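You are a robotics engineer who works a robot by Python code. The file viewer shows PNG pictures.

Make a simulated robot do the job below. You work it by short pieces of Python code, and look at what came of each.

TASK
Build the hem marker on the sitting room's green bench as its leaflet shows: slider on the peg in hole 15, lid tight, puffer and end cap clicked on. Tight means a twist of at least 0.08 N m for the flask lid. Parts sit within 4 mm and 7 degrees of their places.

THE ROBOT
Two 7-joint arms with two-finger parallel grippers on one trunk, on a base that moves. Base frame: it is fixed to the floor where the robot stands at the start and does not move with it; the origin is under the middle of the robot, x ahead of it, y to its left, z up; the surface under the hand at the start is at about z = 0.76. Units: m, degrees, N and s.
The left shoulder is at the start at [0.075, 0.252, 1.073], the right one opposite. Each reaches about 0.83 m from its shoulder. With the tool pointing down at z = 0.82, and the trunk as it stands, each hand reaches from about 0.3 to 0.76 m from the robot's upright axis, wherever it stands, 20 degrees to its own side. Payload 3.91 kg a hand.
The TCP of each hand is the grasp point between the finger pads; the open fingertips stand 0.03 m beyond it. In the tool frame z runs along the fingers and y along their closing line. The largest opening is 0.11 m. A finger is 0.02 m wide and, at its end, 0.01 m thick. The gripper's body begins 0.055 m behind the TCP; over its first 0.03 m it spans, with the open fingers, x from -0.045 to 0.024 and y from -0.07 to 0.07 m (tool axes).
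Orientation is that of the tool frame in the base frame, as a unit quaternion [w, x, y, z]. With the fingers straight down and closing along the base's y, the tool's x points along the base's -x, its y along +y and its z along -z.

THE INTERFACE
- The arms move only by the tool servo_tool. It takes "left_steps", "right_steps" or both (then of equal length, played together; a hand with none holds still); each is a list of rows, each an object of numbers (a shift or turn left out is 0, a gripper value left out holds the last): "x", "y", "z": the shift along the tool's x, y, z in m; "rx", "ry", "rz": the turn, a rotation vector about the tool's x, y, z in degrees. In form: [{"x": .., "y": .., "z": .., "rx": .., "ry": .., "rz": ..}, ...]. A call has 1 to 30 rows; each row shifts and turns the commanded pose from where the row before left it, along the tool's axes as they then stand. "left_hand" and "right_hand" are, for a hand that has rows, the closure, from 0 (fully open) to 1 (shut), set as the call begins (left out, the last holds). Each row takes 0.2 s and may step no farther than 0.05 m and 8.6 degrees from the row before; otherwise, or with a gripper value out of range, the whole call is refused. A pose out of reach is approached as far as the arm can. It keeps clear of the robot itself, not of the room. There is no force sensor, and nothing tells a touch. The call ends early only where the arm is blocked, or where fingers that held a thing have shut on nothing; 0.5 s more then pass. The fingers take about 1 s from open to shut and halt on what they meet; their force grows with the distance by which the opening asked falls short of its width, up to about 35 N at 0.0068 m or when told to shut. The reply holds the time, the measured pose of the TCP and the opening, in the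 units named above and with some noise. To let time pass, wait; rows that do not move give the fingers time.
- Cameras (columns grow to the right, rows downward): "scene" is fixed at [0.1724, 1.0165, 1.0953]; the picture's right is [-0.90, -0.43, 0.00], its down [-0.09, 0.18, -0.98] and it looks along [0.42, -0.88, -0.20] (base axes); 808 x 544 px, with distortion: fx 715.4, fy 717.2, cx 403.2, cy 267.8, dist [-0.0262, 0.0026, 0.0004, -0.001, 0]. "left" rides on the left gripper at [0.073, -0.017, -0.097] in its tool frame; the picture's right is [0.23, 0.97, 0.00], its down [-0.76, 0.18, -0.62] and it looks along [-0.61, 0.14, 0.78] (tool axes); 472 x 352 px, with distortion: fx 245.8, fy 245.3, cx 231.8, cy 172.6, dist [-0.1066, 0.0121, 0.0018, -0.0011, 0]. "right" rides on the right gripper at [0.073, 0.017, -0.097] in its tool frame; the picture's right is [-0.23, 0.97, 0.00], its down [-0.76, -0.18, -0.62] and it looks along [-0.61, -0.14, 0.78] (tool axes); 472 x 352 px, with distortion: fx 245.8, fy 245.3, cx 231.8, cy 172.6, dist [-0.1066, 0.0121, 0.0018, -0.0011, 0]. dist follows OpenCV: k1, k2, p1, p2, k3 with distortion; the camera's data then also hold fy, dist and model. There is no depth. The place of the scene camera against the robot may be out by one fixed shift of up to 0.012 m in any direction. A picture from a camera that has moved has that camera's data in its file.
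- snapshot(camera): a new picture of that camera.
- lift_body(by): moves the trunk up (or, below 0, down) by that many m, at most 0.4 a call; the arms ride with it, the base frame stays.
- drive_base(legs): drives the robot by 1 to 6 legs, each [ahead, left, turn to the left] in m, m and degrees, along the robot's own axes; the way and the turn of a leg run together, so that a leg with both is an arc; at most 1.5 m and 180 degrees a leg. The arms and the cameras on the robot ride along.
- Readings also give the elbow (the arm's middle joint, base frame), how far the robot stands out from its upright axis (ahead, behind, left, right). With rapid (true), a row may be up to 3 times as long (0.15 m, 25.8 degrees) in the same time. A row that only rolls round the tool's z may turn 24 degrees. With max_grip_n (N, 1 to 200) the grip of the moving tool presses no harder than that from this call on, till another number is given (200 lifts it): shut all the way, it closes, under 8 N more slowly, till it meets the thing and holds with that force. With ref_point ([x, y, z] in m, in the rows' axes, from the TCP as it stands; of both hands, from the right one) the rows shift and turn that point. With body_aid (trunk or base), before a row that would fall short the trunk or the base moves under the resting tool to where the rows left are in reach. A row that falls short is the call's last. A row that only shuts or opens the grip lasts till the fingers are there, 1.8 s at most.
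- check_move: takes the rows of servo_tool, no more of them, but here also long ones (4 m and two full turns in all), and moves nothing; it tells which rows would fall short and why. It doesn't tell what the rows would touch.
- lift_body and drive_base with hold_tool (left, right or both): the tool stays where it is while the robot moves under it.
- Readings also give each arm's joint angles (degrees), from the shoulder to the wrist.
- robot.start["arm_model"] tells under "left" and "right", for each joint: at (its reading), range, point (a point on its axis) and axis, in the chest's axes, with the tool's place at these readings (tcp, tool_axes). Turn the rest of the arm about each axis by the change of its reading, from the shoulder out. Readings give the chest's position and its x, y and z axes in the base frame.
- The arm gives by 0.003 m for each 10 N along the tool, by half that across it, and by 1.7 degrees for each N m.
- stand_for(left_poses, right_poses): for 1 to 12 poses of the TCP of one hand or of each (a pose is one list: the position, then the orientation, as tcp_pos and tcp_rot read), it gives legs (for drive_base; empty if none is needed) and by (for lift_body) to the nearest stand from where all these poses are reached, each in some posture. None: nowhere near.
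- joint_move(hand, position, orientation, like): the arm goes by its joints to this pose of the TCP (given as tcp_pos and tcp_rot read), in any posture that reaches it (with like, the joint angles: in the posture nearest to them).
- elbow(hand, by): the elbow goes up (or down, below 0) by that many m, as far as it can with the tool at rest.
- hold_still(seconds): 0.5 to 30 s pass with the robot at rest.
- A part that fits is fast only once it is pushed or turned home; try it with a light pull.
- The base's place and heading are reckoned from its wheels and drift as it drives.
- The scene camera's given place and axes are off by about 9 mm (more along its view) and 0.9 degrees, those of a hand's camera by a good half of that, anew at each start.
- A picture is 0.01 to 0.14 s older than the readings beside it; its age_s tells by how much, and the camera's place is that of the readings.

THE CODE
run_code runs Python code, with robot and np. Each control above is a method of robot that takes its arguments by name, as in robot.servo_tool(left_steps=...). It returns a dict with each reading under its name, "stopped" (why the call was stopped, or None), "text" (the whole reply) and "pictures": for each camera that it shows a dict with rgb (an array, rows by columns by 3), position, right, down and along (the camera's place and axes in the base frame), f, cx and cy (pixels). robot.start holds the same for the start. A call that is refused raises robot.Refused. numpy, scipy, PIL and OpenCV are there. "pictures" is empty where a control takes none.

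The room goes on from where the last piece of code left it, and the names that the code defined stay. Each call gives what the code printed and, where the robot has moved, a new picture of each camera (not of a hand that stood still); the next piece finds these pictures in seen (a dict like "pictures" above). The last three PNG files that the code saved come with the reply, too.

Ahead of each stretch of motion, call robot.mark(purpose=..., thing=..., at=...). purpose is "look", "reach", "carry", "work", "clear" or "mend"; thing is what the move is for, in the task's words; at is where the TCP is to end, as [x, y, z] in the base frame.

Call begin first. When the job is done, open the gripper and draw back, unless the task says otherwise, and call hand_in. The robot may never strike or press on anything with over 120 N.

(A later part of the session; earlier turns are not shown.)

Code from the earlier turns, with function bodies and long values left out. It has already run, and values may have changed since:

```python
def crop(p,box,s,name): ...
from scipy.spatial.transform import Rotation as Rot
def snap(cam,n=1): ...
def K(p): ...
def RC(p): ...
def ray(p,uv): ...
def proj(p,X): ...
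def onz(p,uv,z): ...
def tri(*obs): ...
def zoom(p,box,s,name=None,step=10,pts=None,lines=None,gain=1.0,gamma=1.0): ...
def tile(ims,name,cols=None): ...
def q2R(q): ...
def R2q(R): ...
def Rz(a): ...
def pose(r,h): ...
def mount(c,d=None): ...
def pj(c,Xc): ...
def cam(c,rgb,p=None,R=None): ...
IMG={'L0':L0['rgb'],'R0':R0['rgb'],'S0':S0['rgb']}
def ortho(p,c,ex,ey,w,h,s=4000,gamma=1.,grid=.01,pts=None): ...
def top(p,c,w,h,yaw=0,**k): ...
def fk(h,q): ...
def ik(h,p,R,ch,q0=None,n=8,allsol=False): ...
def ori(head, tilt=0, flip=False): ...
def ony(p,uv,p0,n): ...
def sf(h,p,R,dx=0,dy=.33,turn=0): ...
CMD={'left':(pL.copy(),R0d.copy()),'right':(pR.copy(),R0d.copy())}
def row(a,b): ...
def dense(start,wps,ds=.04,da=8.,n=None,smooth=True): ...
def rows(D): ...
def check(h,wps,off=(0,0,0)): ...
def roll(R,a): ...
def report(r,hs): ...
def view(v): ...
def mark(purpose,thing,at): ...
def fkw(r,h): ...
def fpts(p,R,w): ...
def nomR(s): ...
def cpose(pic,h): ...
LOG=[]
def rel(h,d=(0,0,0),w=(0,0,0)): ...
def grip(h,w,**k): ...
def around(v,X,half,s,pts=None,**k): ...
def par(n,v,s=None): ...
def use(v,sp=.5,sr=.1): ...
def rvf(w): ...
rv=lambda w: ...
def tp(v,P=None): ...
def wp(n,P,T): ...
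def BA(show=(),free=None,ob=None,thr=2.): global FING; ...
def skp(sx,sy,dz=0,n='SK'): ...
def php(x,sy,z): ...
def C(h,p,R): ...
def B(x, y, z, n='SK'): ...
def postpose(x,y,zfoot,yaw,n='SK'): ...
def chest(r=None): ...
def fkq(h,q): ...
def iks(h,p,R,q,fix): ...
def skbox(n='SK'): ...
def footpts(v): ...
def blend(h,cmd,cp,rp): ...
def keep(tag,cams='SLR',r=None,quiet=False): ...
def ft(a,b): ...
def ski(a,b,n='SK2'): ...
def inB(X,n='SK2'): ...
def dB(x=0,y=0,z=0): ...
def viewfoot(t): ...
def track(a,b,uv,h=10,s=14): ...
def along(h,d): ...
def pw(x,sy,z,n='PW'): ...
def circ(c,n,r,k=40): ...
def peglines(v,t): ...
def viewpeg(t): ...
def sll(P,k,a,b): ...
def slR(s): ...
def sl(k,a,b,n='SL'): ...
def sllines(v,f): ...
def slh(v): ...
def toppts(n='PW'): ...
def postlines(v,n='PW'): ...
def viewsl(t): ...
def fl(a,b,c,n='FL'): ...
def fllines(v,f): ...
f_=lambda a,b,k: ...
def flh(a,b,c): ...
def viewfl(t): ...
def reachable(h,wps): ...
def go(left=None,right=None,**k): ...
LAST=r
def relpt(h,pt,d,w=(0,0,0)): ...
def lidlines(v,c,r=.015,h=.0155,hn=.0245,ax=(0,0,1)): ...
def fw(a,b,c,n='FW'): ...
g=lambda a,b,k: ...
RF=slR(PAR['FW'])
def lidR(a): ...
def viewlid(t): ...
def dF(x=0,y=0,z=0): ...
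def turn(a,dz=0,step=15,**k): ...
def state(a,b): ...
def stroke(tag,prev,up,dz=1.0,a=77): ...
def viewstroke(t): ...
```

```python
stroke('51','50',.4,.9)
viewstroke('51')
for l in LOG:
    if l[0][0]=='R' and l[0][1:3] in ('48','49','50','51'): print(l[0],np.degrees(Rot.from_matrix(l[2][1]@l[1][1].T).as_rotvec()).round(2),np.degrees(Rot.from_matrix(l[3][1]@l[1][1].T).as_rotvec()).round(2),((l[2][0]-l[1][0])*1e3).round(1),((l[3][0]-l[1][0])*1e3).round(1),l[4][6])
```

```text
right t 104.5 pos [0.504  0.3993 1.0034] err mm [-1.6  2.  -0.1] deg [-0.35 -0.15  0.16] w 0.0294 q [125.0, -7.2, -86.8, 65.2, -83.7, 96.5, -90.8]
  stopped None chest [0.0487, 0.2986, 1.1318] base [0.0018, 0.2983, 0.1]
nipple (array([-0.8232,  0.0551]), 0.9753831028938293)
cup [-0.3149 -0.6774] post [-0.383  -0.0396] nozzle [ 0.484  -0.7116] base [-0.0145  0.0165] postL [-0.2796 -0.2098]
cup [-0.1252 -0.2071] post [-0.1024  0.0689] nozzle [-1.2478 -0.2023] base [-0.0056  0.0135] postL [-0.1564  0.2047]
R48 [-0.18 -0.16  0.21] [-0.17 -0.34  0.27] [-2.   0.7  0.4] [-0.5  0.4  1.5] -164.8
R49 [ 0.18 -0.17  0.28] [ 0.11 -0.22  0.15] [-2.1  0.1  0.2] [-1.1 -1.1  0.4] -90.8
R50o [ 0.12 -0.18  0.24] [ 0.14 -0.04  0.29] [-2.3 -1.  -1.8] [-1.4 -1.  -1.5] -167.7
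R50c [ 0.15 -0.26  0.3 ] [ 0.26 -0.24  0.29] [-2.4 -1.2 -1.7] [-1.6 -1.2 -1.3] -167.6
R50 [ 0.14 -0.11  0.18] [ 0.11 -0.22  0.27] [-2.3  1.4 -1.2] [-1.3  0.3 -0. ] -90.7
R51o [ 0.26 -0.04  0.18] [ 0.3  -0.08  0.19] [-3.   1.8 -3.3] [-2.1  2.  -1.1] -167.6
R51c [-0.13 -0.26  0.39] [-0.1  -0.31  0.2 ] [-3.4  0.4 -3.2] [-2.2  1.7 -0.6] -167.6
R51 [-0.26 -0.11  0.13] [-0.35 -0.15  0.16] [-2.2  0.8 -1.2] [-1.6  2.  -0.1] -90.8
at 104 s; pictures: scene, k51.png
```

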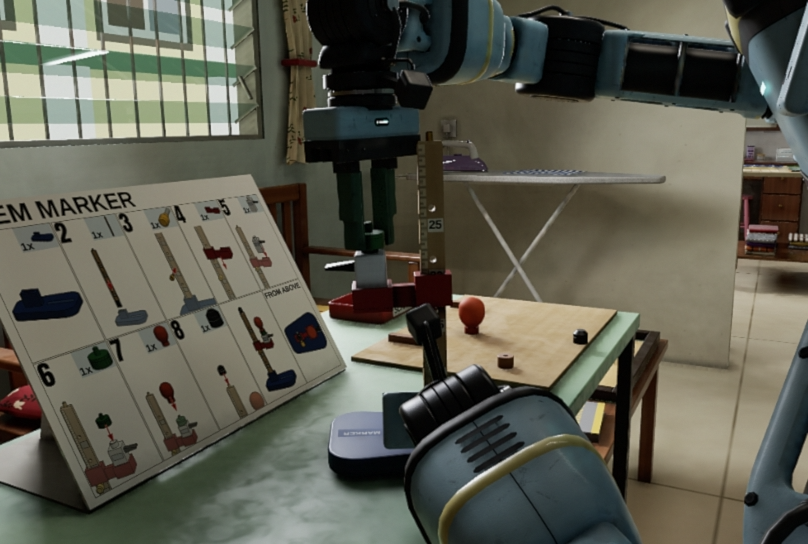

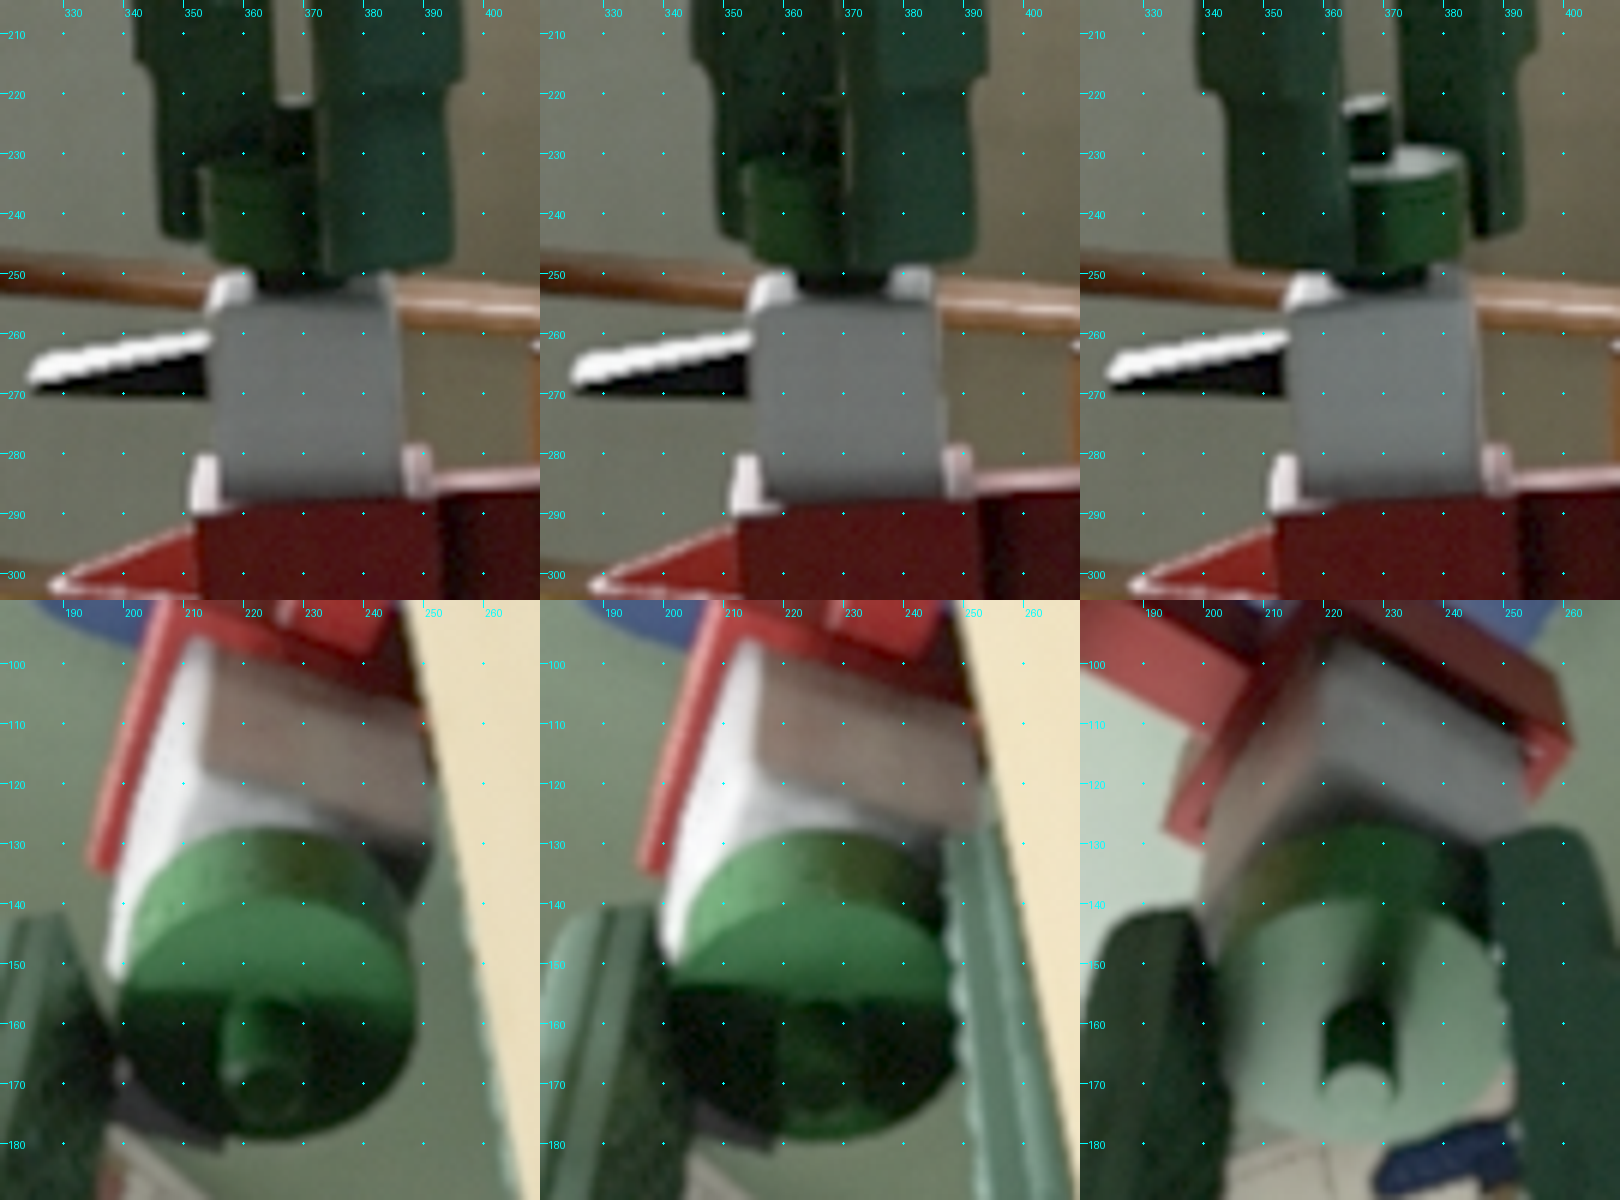

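```python
stroke('52','51',1.5,.9)
viewstroke('52')
def logs(ts):
  for l in LOG:
    if l[0][0]=='R' and l[0][1:3] in ts: print(l[0],np.degrees(Rot.from_matrix(l[2][1]@l[1][1].T).as_rotvec()).round(2),np.degrees(Rot.from_matrix(l[3][1]@l[1][1].T).as_rotvec()).round(2),((l[2][0]-l[1][0])*1e3).round(1),((l[3][0]-l[1][0])*1e3).round(1),l[4][6])
logs(['52'])
```

```text
right t 110.1 pos [0.5049 0.3969 1.0027] err mm [-0.7 -0.4 -1.4] deg [-0.09  0.04 -0.07] w 0.0288 q [125.7, -7.0, -87.6, 65.3, -82.6, 95.8, -90.9]
  stopped None chest [0.0487, 0.2989, 1.1311] base [0.0019, 0.2984, 0.1]
nipple (array([0.139, 0.873]), 0.9488242268562317)
cup [ 0.0387 -0.0586] post [0.1999 0.0398] nozzle [-0.15  -0.138] base [-0.0141  0.0153] postL [0.0502 0.153 ]
cup [-0.0578 -0.1734] post [0.108  0.1079] nozzle [ 1.5095 -0.8606] base [-0.0034  0.0119] postL [-0.0418  0.4375]
R52o [-0.14  0.22  0.39] [-0.03  0.26  0.29] [-2.5  0.8 -3.4] [-1.2 -0.1 -2. ] -168.1
R52c [-0.12  0.2   0.39] [-0.03  0.26  0.29] [-2.3  0.7 -3.2] [-0.9 -0.1 -1.8] -168.1
R52 [-0.13  0.12  0.02] [-0.09  0.04 -0.07] [-1.3  0.9 -2.3] [-0.7 -0.4 -1.4] -90.9
at 110 s; pictures: scene, k52.png
```

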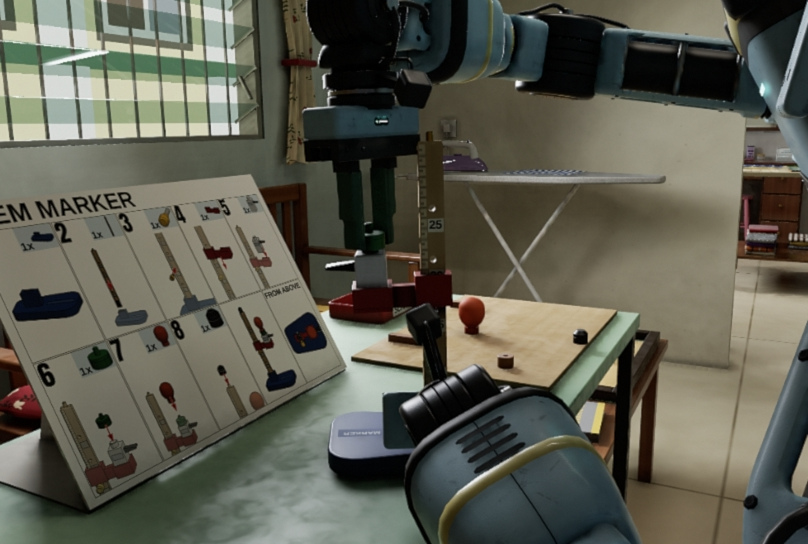

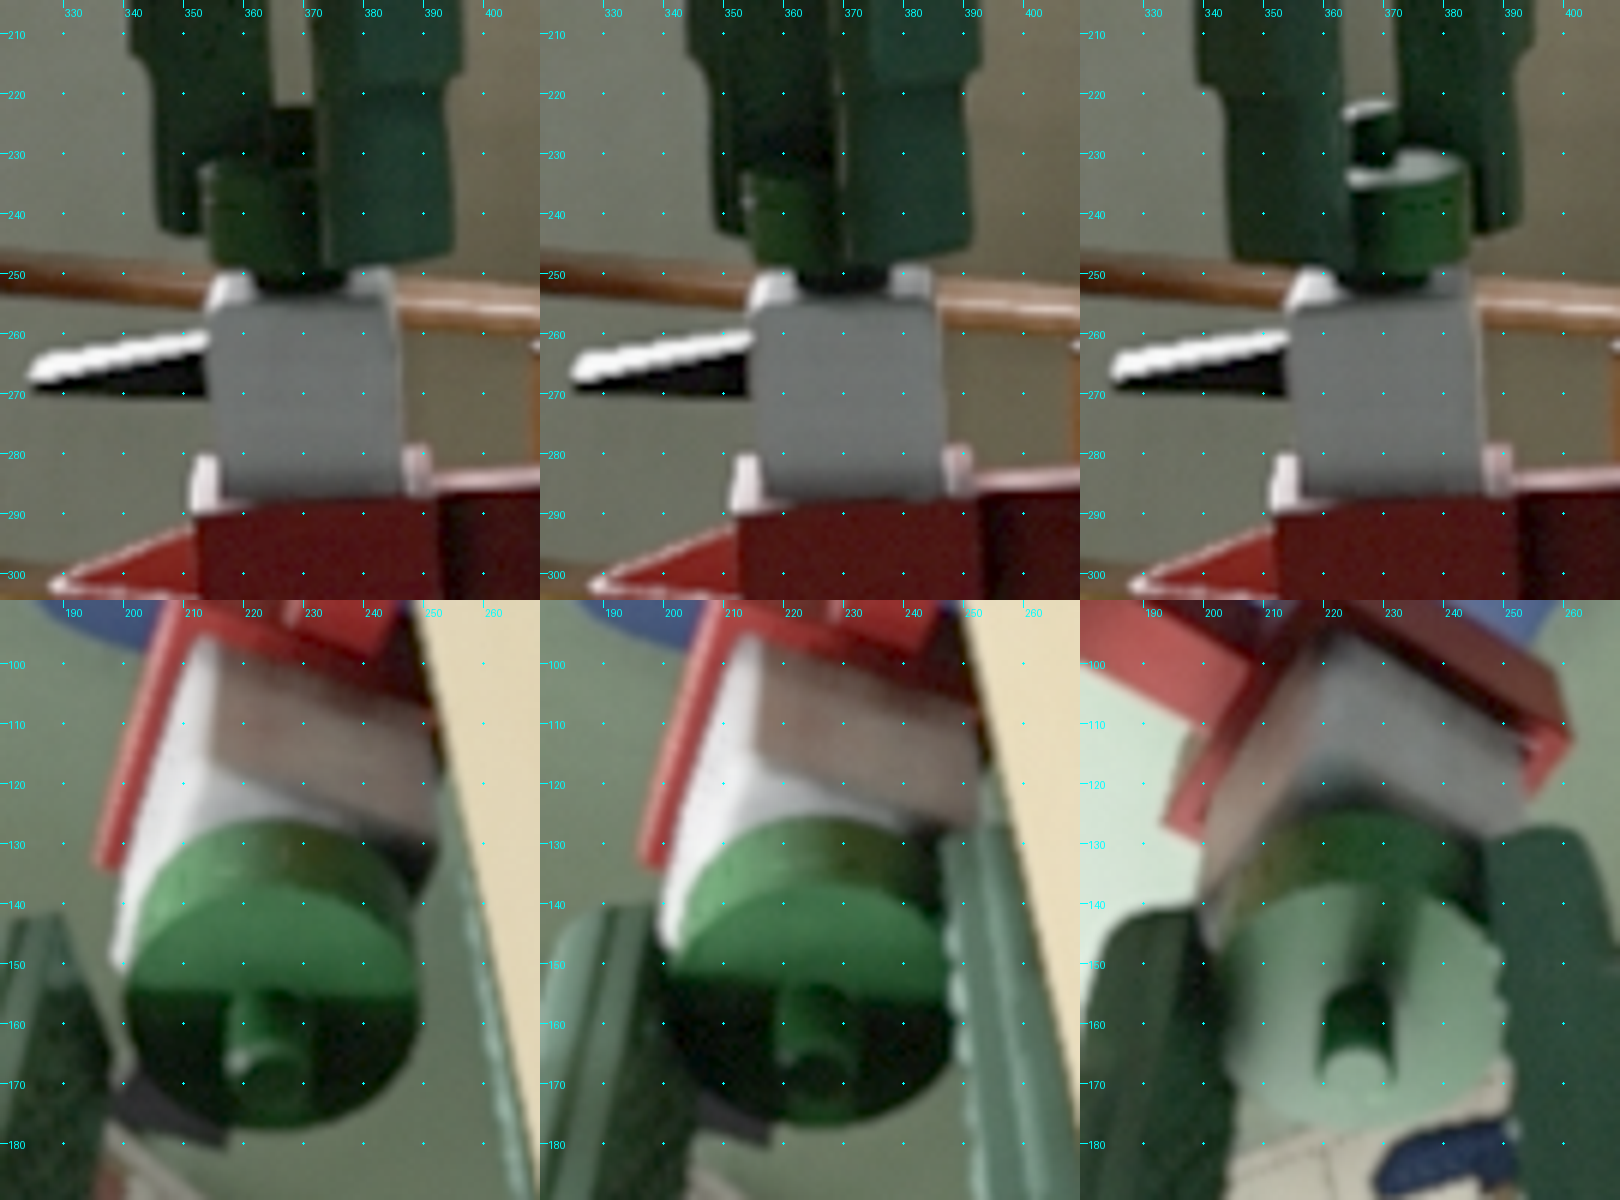

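```python
stroke('53','52',.4,.9)
viewstroke('53');logs(['53'])
```

```text
right t 115.7 pos [0.5048 0.3965 1.0022] err mm [-0.8 -0.8 -1.4] deg [-0.18  0.17  0.04] w 0.0295 q [125.1, -7.1, -86.7, 65.1, -83.5, 96.5, -90.8]
  stopped None chest [0.0487, 0.299, 1.1311] base [0.0019, 0.2983, 0.1]
nipple (array([0.2926, 0.8904]), 0.9186055660247803)
cup [0.3398 0.1515] post [0.3516 0.0783] nozzle [0.859  0.1053] base [0.0208 0.0097] postL [0.2594 0.4424]
cup [ 0.2443 -0.0705] post [0.4593 0.13  ] nozzle [-0.6182 -0.1005] base [0.012  0.0118] postL [0.078  0.7182]
R53o [-0.12  0.3   0.11] [-0.19  0.3   0.13] [-2.   2.  -2.6] [-0.2  0.1 -2. ] -168.0
R53c [-0.12  0.23  0.29] [-0.03  0.26  0.29] [-1.9  2.4 -2.7] [-0.2  0.6 -2.1] -168.2
R53 [-0.06  0.14  0.05] [-0.18  0.17  0.04] [-0.9  1.5 -2. ] [-0.8 -0.8 -1.4] -90.8
at 116 s; pictures: scene, k53.png
```

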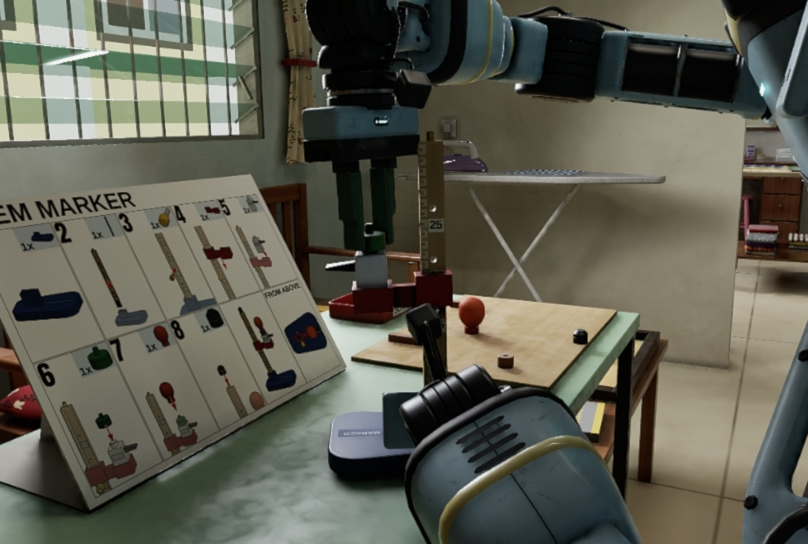

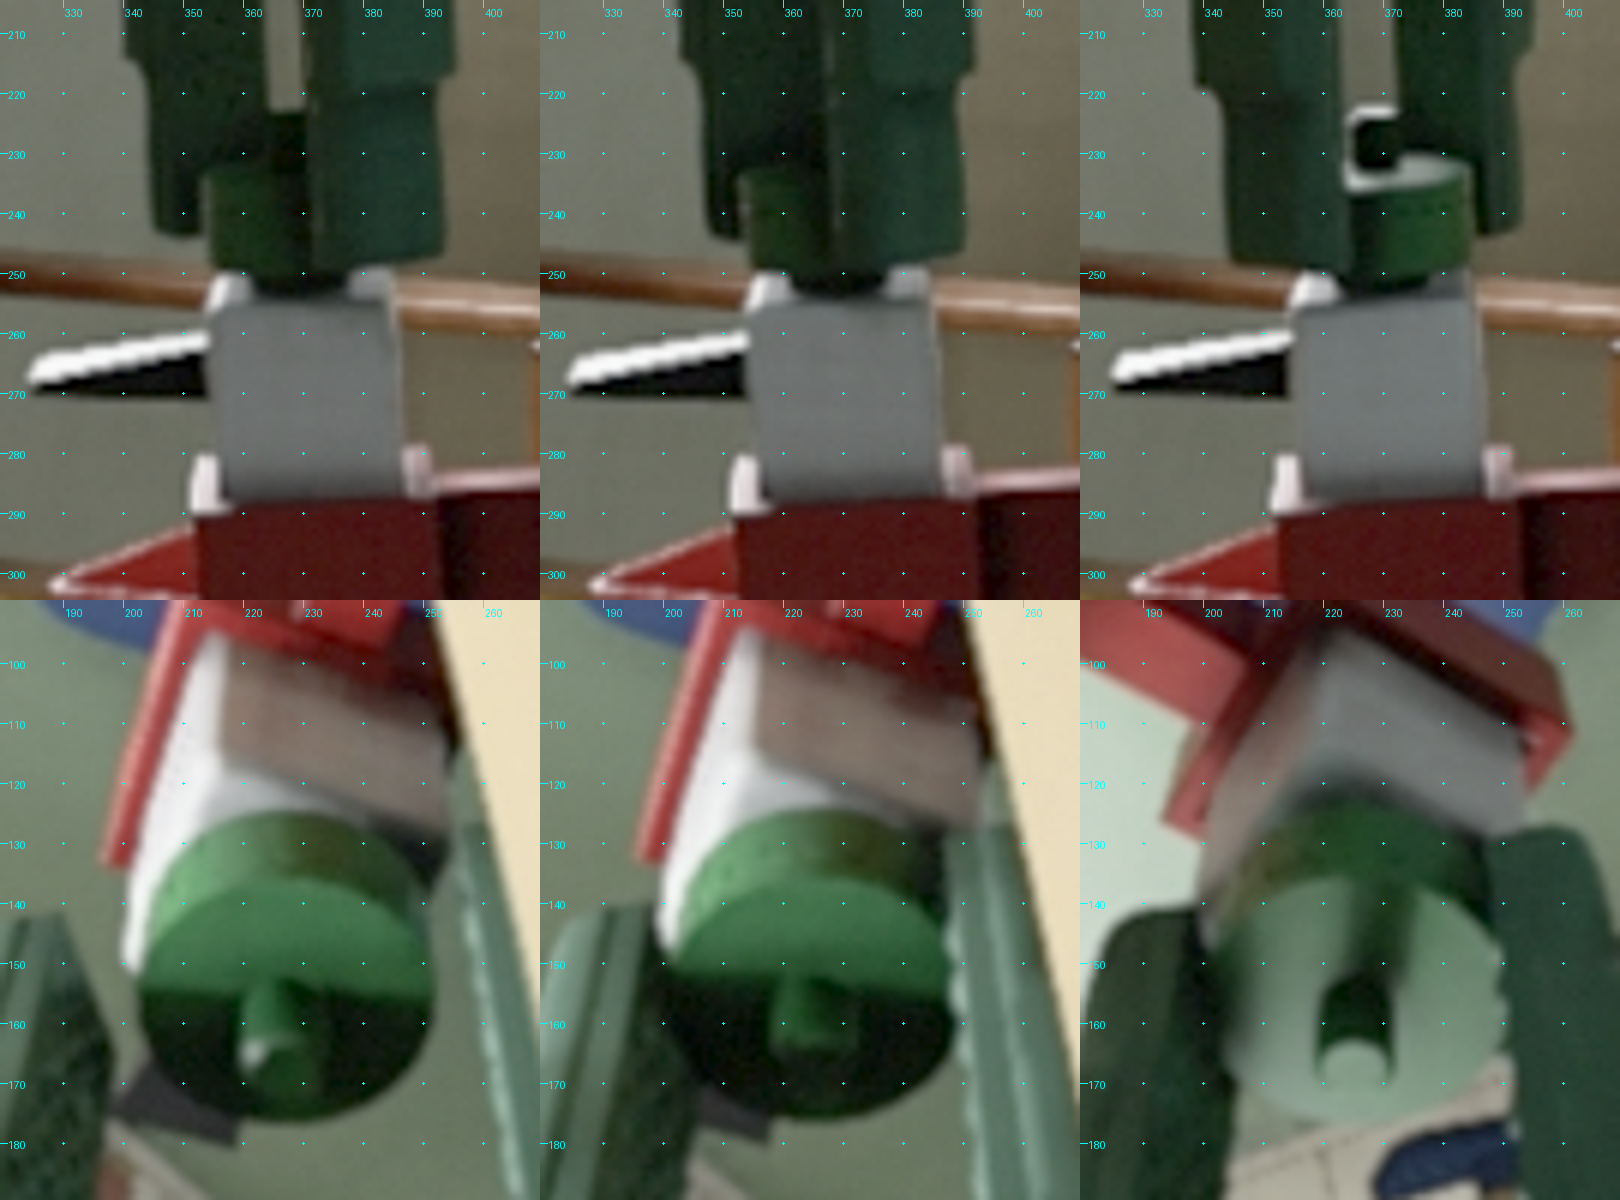

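```python
stroke('54','53',.2,.8)
viewstroke('54');logs(['54'])
```

```text
right t 121.2 pos [0.5046 0.397  1.0012] err mm [-1.  -0.3 -1.8] deg [-0.1  -0.07  0.16] w 0.0292 q [125.2, -7.0, -87.1, 65.4, -83.4, 96.2, -90.8]
  stopped None chest [0.0486, 0.2989, 1.1313] base [0.0019, 0.2984, 0.1]
nipple (array([0.0158, 1.0882]), 0.9282739758491516)
cup [-0.1472  0.1851] post [-0.2922 -0.0441] nozzle [1.0699 0.1833] base [0.016  0.0094] postL [-0.275  -0.2122]
cup [0.0783 0.132 ] post [0.0328 0.0342] nozzle [0.3302 0.0363] base [0.007  0.0099] postL [-0.0485  0.1608]
R54o [-0.07 -0.04  0.33] [-0.01  0.    0.29] [-1.5  1.7 -2.3] [-0.4 -0.8 -1.7] -167.9
R54c [-0.05 -0.    0.37] [-0.01  0.    0.29] [-1.6  1.6 -2.4] [-0.5 -0.9 -1.8] -167.9
R54 [-0.12  0.03  0.15] [-0.1  -0.07  0.16] [-1.5  1.  -3. ] [-1.  -0.3 -1.8] -90.8
at 121 s; pictures: scene, k54.png
```

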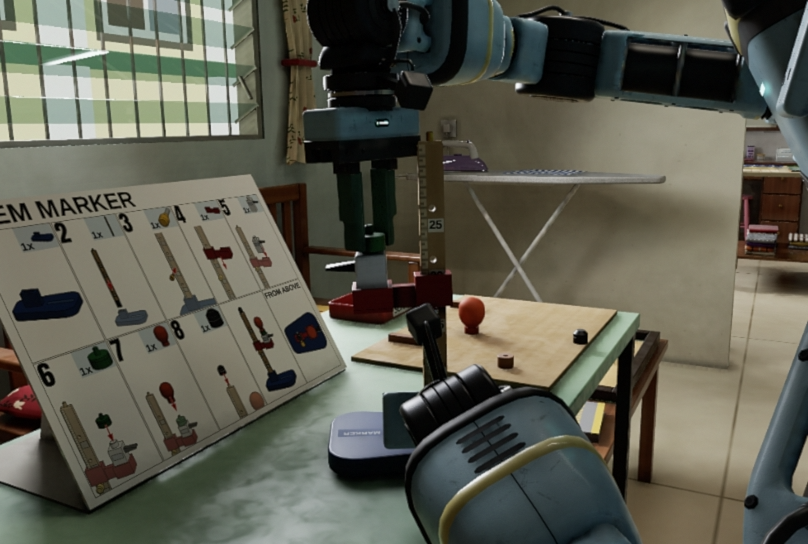

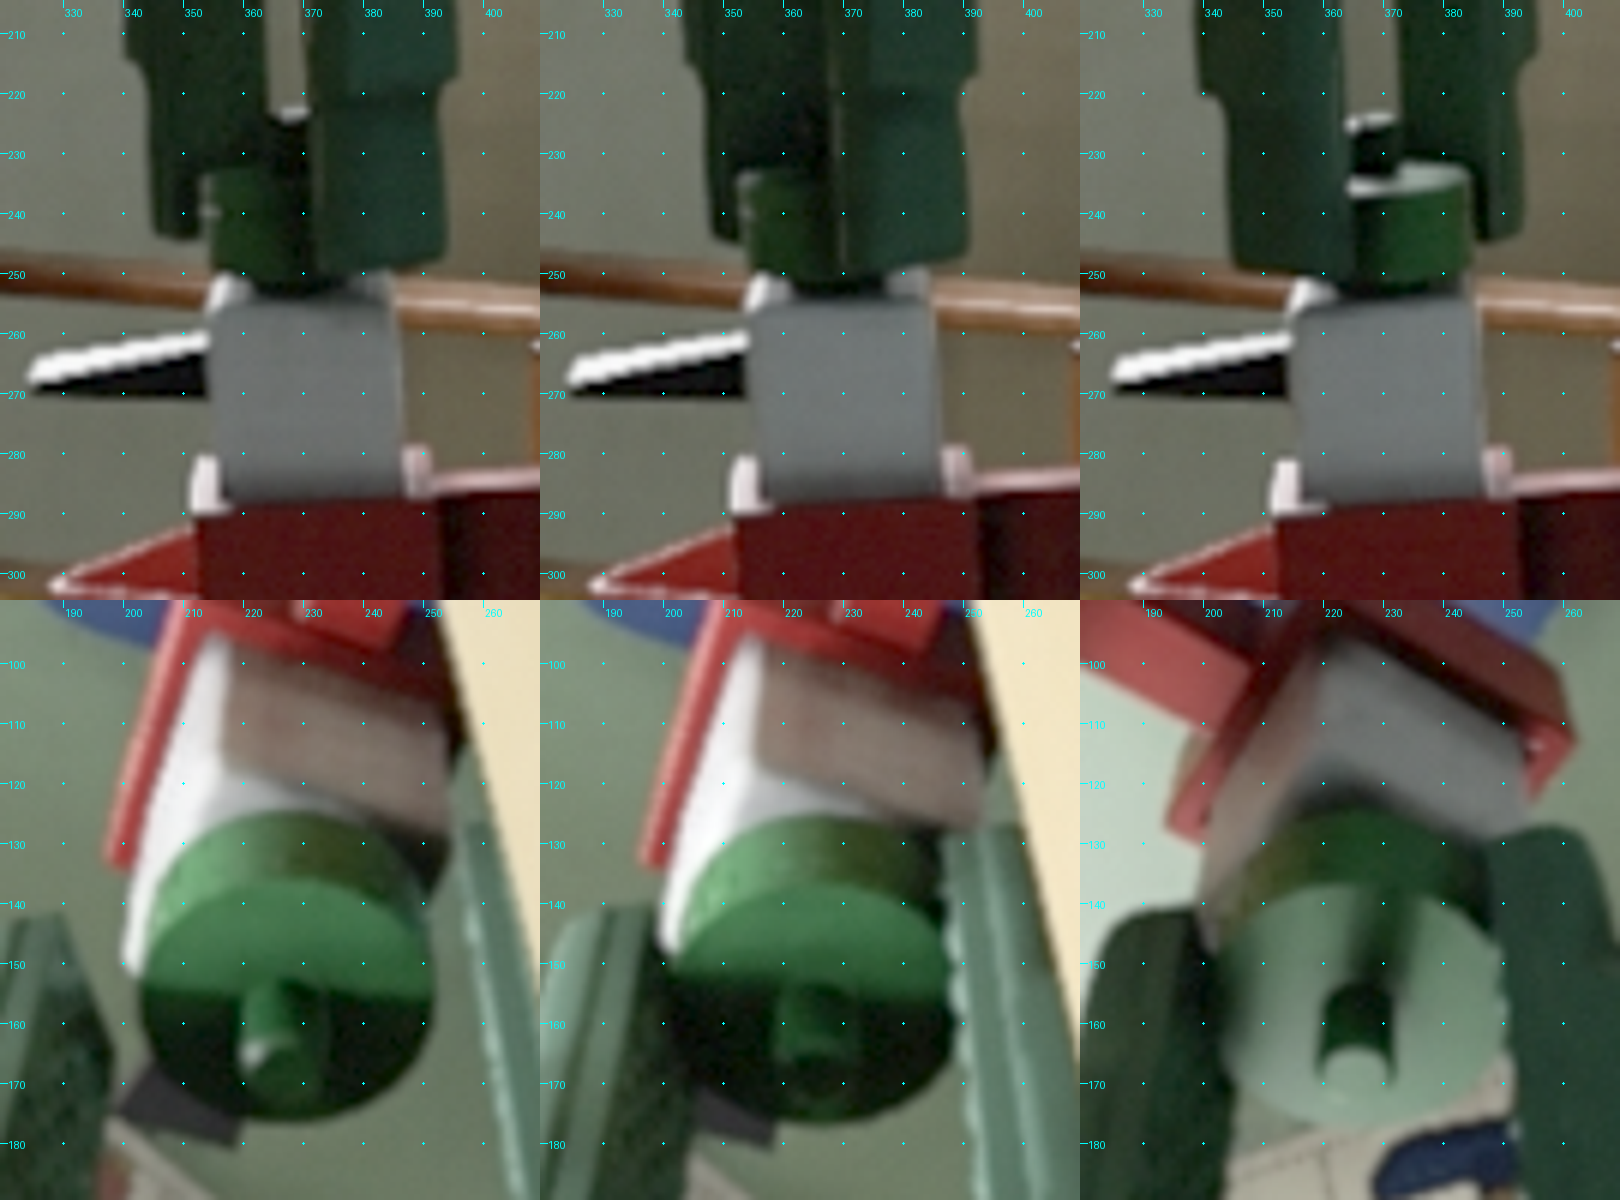

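```python
stroke('55','54',.8,.7)
viewstroke('55');logs(['55'])
```

```text
right t 127.3 pos [0.5044 0.3982 0.9999] err mm [-1.2  0.9 -3.2] deg [ 0.04  0.14 -0.07] w 0.029 q [125.0, -7.0, -87.2, 65.4, -83.3, 95.9, -90.6]
  stopped None chest [0.0485, 0.2984, 1.1317] base [0.0019, 0.2983, 0.1]
nipple (array([-0.3716, -0.1169]), 0.8962255716323853)
cup [-0.1726 -0.4244] post [-0.1755 -0.0349] nozzle [ 0.962  -0.7958] base [0.0181 0.0098] postL [-0.0688 -0.104 ]
cup [-0.0995 -0.0956] post [-0.0627  0.0632] nozzle [-1.1097 -0.188 ] base [0.0135 0.0095] postL [-0.0852  0.301 ]
R55o [-0.03 -0.22  0.45] [-0.05 -0.15  0.45] [-2.9  0.6 -3.3] [-1.4 -0.3 -2.7] -167.6
R55c [-0.09 -0.09  0.16] [ 0.04 -0.1   0.19] [-1.9  1.3 -3.5] [-1.2 -0.5 -2.8] -167.5
R55 [-0.06 -0.04 -0.07] [ 0.04  0.14 -0.07] [-0.9  0.8 -3.4] [-1.2  0.9 -3.2] -90.6
at 127 s; pictures: scene, k55.png
```

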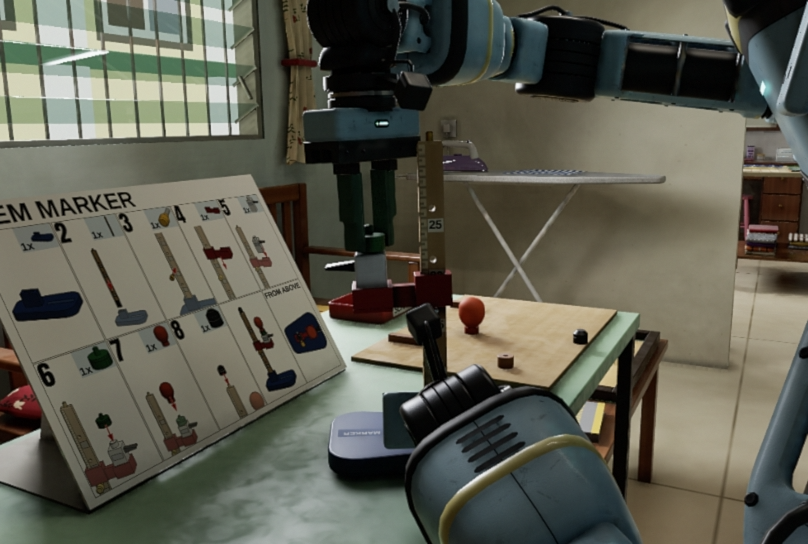

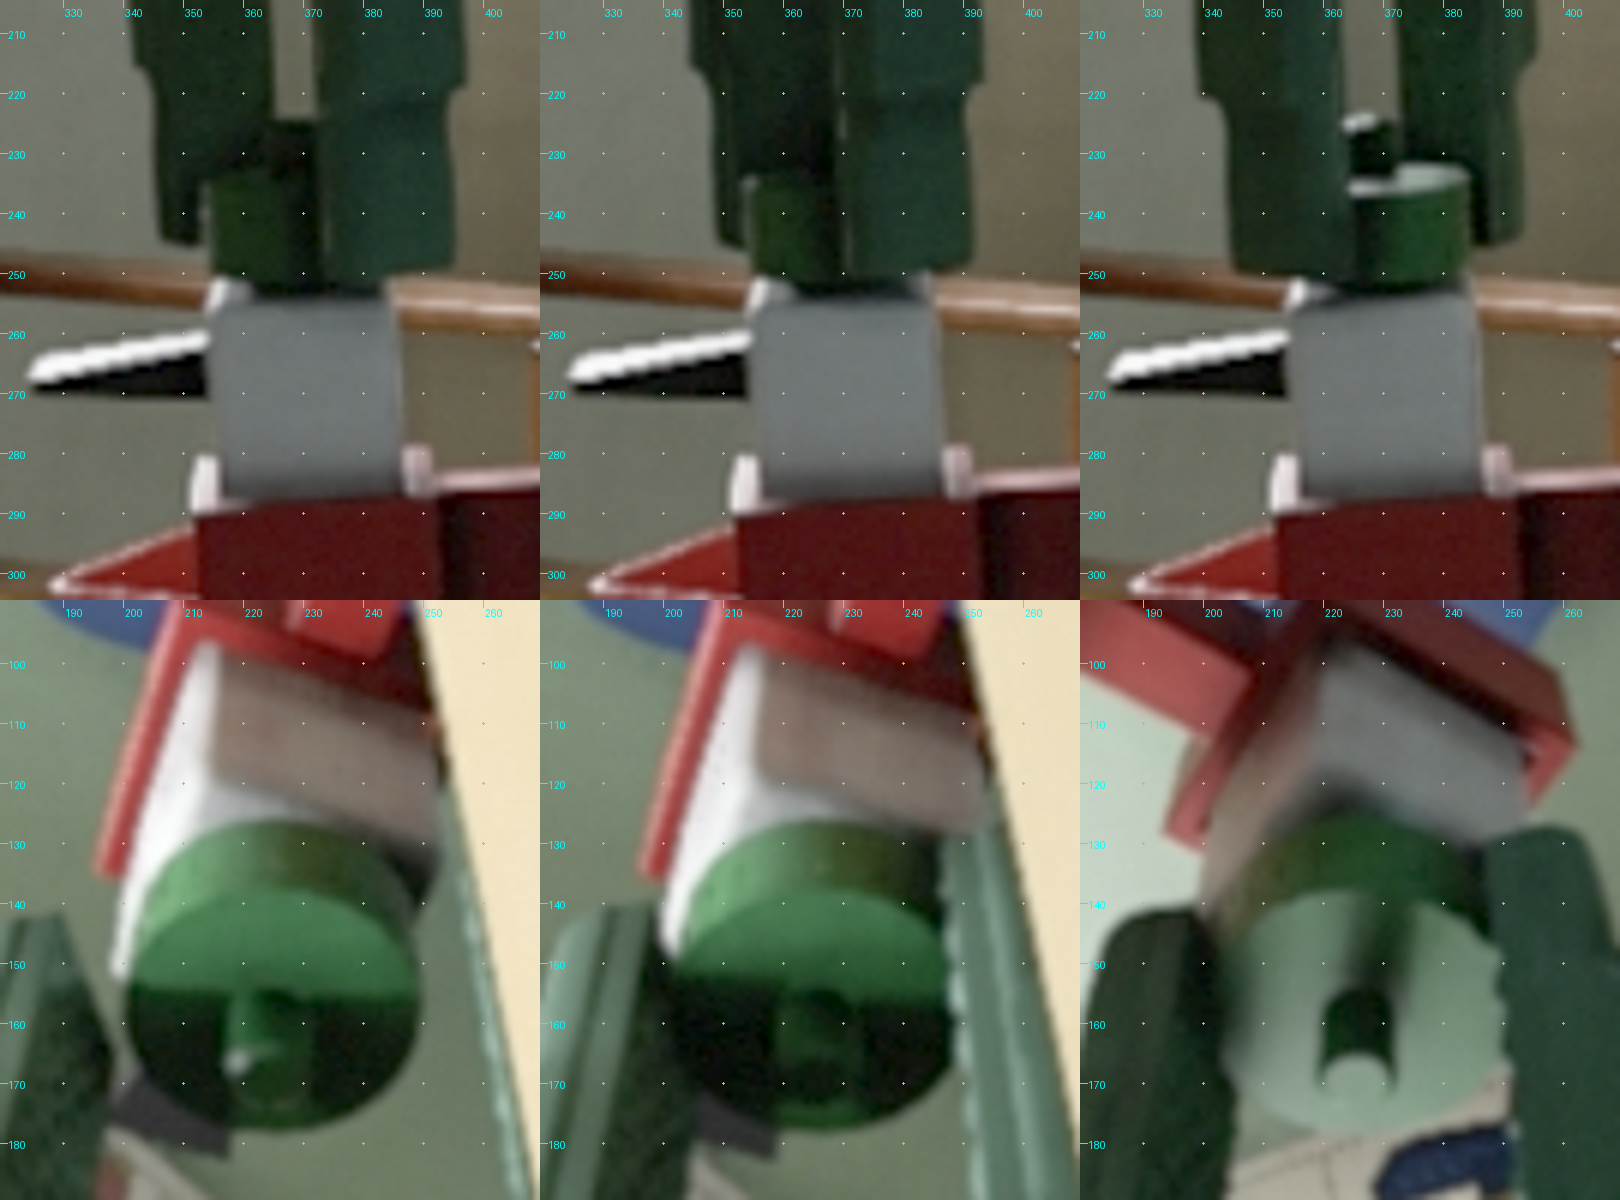

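```python
def edge(tag,u0,u1,v0,v1,sign):
    G=(IMG[tag].astype(float)/255).mean(2)[v0:v1,u0:u1].mean(1);d=np.diff(G)*sign;i=d.argmax();w=np.clip(d[max(i-2,0):i+3],0,None);return v0+.5+(w*np.arange(max(i-2,0),max(i-2,0)+len(w))).sum()/w.sum()
for t in ['49','50','51','52','53','54','55']:
    s='S'+t;a=edge(s,374,381,225,235,1);b=edge(s,366,380,232,241,-1);n=edge(s,344,353,267,275,1);n2=edge(s,346,353,261,267,-1)
    print(t,'lid',round(a,2),round(b,2),'nozzle',round(n,2),round(n2,2),'rel',round((a+b)/2-(n+n2)/2,2))
for t in ['48','49','50o','50','51o','51','52o','52','53o','53','54o','54','55o','55c','55']:
    a=track('L47','L'+t,(233,36),(8,20))[0];b=track('L47','L'+t,(263,85),(9,12))[0];c=track('L47','L'+t,(222,85),(7,14))[0];e=track('L47','L'+t,(100,137),(25,10))[0];f=track('L47','L'+t,(328,35),12)[0]
    print(t,a.round(2),b.round(2),c.round(2),'twist',round(b[1]-c[1],2),'base',e.round(2),'ring',f.round(2))
tile([zoom(view('R'+k),(190,110,260,185),7,gamma=.5) for k in ('53c','54c','55c','53','54','55')],'kn.png',3)
```

```text
49 lid 229.08 234.09 nozzle 272.11 264.21 rel -36.58
50 lid 229.57 234.22 nozzle 271.36 263.67 rel -35.62
51 lid 229.43 234.1 nozzle 270.95 263.16 rel -35.29
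52 lid 230.07 235.1 nozzle 270.81 263.15 rel -34.39
53 lid 230.81 235.91 nozzle 271.06 263.26 rel -33.8
54 lid 231.99 236.87 nozzle 271.23 263.49 rel -32.93
55 lid 232.09 236.81 nozzle 270.83 263.14 rel -32.53
48 [ 0.02 -0.01] [-0.02 -0.02] [ 0.23 -0.04] twist 0.02 base [-0. -0.] ring [-0.02  0.05]
49 [-0.01 -0.07] [-0.07 -0.14] [ 0.24 -0.04] twist -0.1 base [ 0.01 -0.  ] ring [-0.01  0.05]
50o [ 0.11 -0.32] [-0.1  -0.32] [ 0.23 -0.25] twist -0.07 base [ 0.01 -0.  ] ring [-0.03  0.06]
50 [-0.11  1.  ] [0.01 0.94] [0.19 0.81] twist 0.13 base [0.02 0.  ] ring [-0.03  0.08]
51o [-0.27  0.44] [0.11 0.28] [0.1  0.37] twist -0.09 base [0.02 0.  ] ring [-0.03  0.08]
51 [-0.36  0.78] [0.1  0.41] [-0.    0.57] twist -0.16 base [0.03 0.  ] ring [-0.03  0.08]
52o [-0.27  0.42] [0.09 0.25] [0.12 0.32] twist -0.08 base [0.03 0.01] ring [-0.03  0.08]
52 [-0.29  0.97] [-0.11  0.73] [0.08 0.71] twist 0.02 base [ 0.05 -0.02] ring [0.08 0.02]
53o [-0.17  0.75] [0.16 0.46] [0.15 0.55] twist -0.09 base [ 0.04 -0.01] ring [0.12 0.03]
53 [-0.1   1.47] [0.21 1.37] [0.2  1.08] twist 0.28 base [0.03 0.  ] ring [0.12 0.08]
54o [-0.33  1.07] [-0.09  0.77] [0.1  0.83] twist -0.07 base [0.03 0.01] ring [0.13 0.09]
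54 [-0.36  1.23] [-0.07  0.92] [0.06 0.89] twist 0.03 base [0.02 0.02] ring [0.16 0.1 ]
55o [-0.17  0.72] [0.17 0.47] [0.14 0.54] twist -0.07 base [0.02 0.03] ring [0.17 0.11]
55c [-0.18  0.85] [-0.12  0.62] [0.14 0.67] twist -0.05 base [0.01 0.04] ring [0.17 0.12]
55 [-0.45  1.11] [-0.1  0.8] [0.01 0.88] twist -0.09 base [0.01 0.05] ring [0.16 0.16]
at 127 s; pictures: kn.png
```

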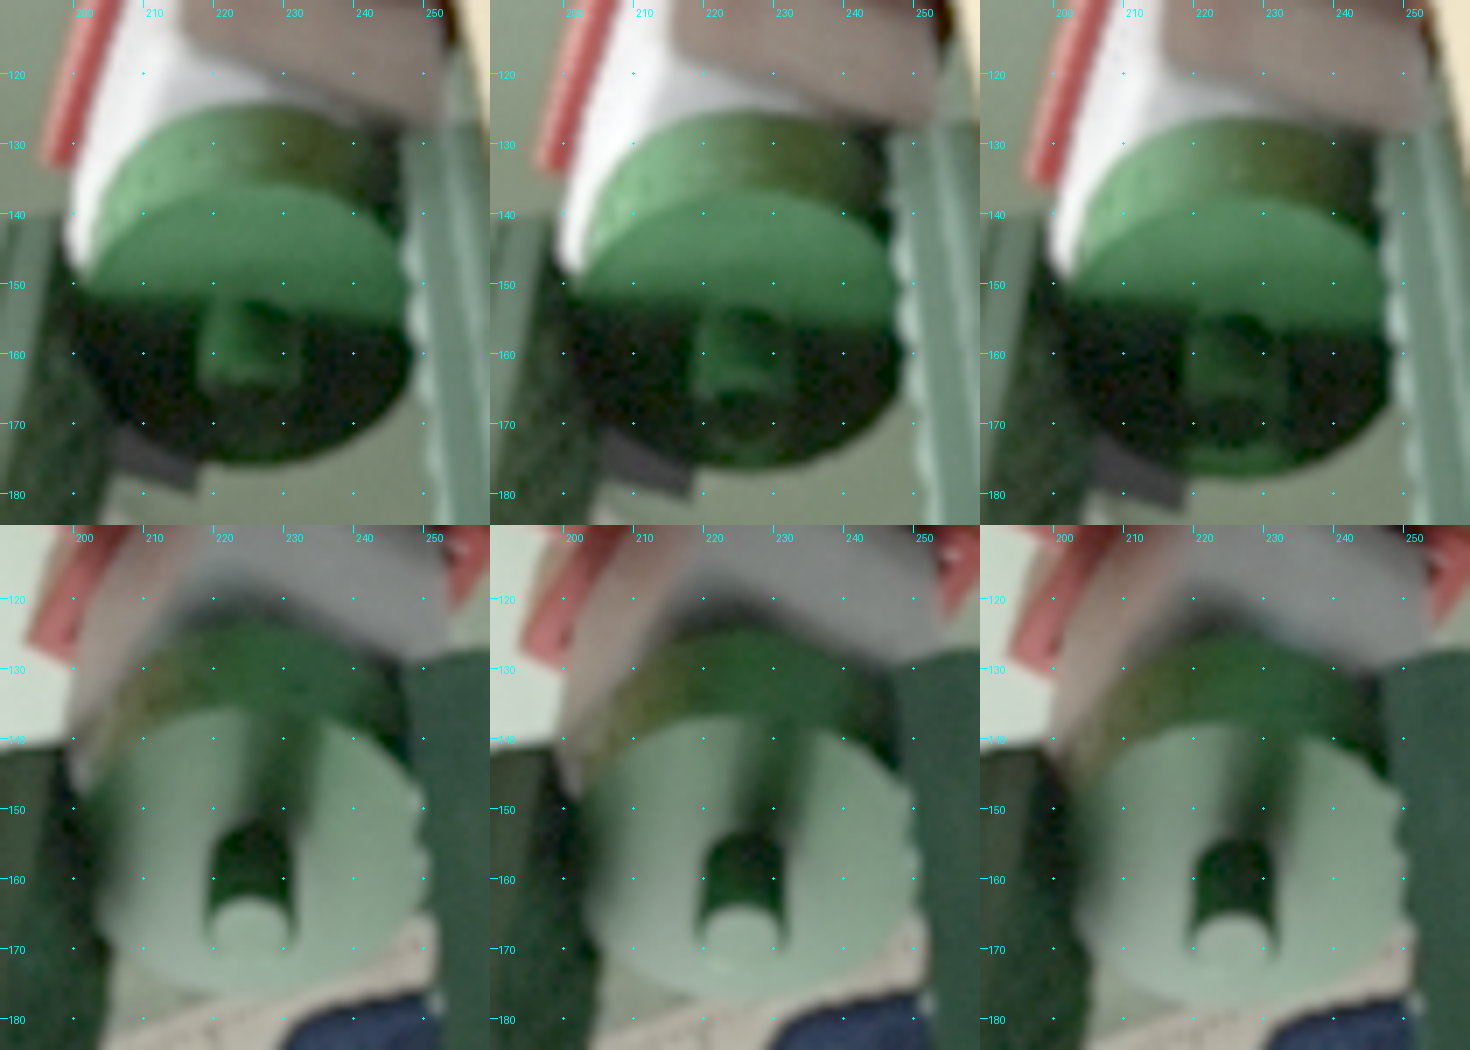

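```python
def lidstat(ts):
  for t in ts:
    if t[-1] not in 'oc':
        s='S'+t;a=edge(s,374,381,225,236,1);b=edge(s,366,380,232,243,-1);n=edge(s,344,353,266,275,1);n2=edge(s,346,353,260,267,-1)
        print(t,'lid',round(a,2),round(b,2),'nozzle',round(n,2),round(n2,2),'rel',round((a+b)/2-(n+n2)/2,2))
    a=track('L47','L'+t,(233,36),(8,20))[0];b=track('L47','L'+t,(263,85),(9,12))[0];c=track('L47','L'+t,(222,85),(7,14))[0];e=track('L47','L'+t,(100,137),(25,10))[0];f=track('L47','L'+t,(328,35),12)[0]
    print('   ',t,a.round(2),b.round(2),c.round(2),'twist',round(b[1]-c[1],2),'base',e.round(2),'ring',f.round(2))
stroke('56','55',1.2,.7)
viewstroke('56');logs(['56']);lidstat(['55','56o','56'])
```

```text
right t 133.0 pos [0.5039 0.3975 1.0001] err mm [-1.7  0.2 -3.5] deg [0.04 0.14 0.04] w 0.0292 q [124.4, -6.8, -86.3, 65.6, -84.2, 96.5, -90.7]
  stopped None chest [0.0484, 0.2984, 1.1318] base [0.0019, 0.2984, 0.1]
nipple (array([0.5068, 0.8335]), 0.930539608001709)
cup [0.0601 0.0404] post [-0.0617 -0.0771] nozzle [1.0257 0.1112] base [0.0081 0.0101] postL [-0.0456 -0.3138]
cup [-0.062  -0.0089] post [-0.1488 -0.0322] nozzle [-0.2003 -0.0846] base [0.0055 0.0115] postL [-0.1143 -0.1321]
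R56o [-0.12  0.39  0.2 ] [-0.09  0.35  0.13] [-2.5  0.7 -2.7] [-1.   0.6 -2.8] -167.8
R56c [-0.12  0.36  0.36] [-0.07  0.1   0.45] [-2.3  0.7 -2.9] [-0.8  0.6 -3.1] -168.0
R56 [0.13 0.19 0.02] [0.04 0.14 0.04] [-2.  -0.7 -4.3] [-1.7  0.2 -3.5] -90.7
55 lid 232.09 236.81 nozzle 270.83 263.14 rel -32.53
    55 [-0.45  1.11] [-0.1  0.8] [0.01 0.88] twist -0.09 base [0.01 0.05] ring [0.16 0.16]
    56o [-0.22  0.86] [-0.11  0.65] [0.12 0.71] twist -0.06 base [0.01 0.05] ring [0.18 0.16]
56 lid 233.11 237.8 nozzle 271.13 263.34 rel -31.78
    56 [-0.22  0.7 ] [0.11 0.39] [0.07 0.51] twist -0.12 base [0.   0.05] ring [0.21 0.13]
at 133 s; pictures: scene, k56.png
```

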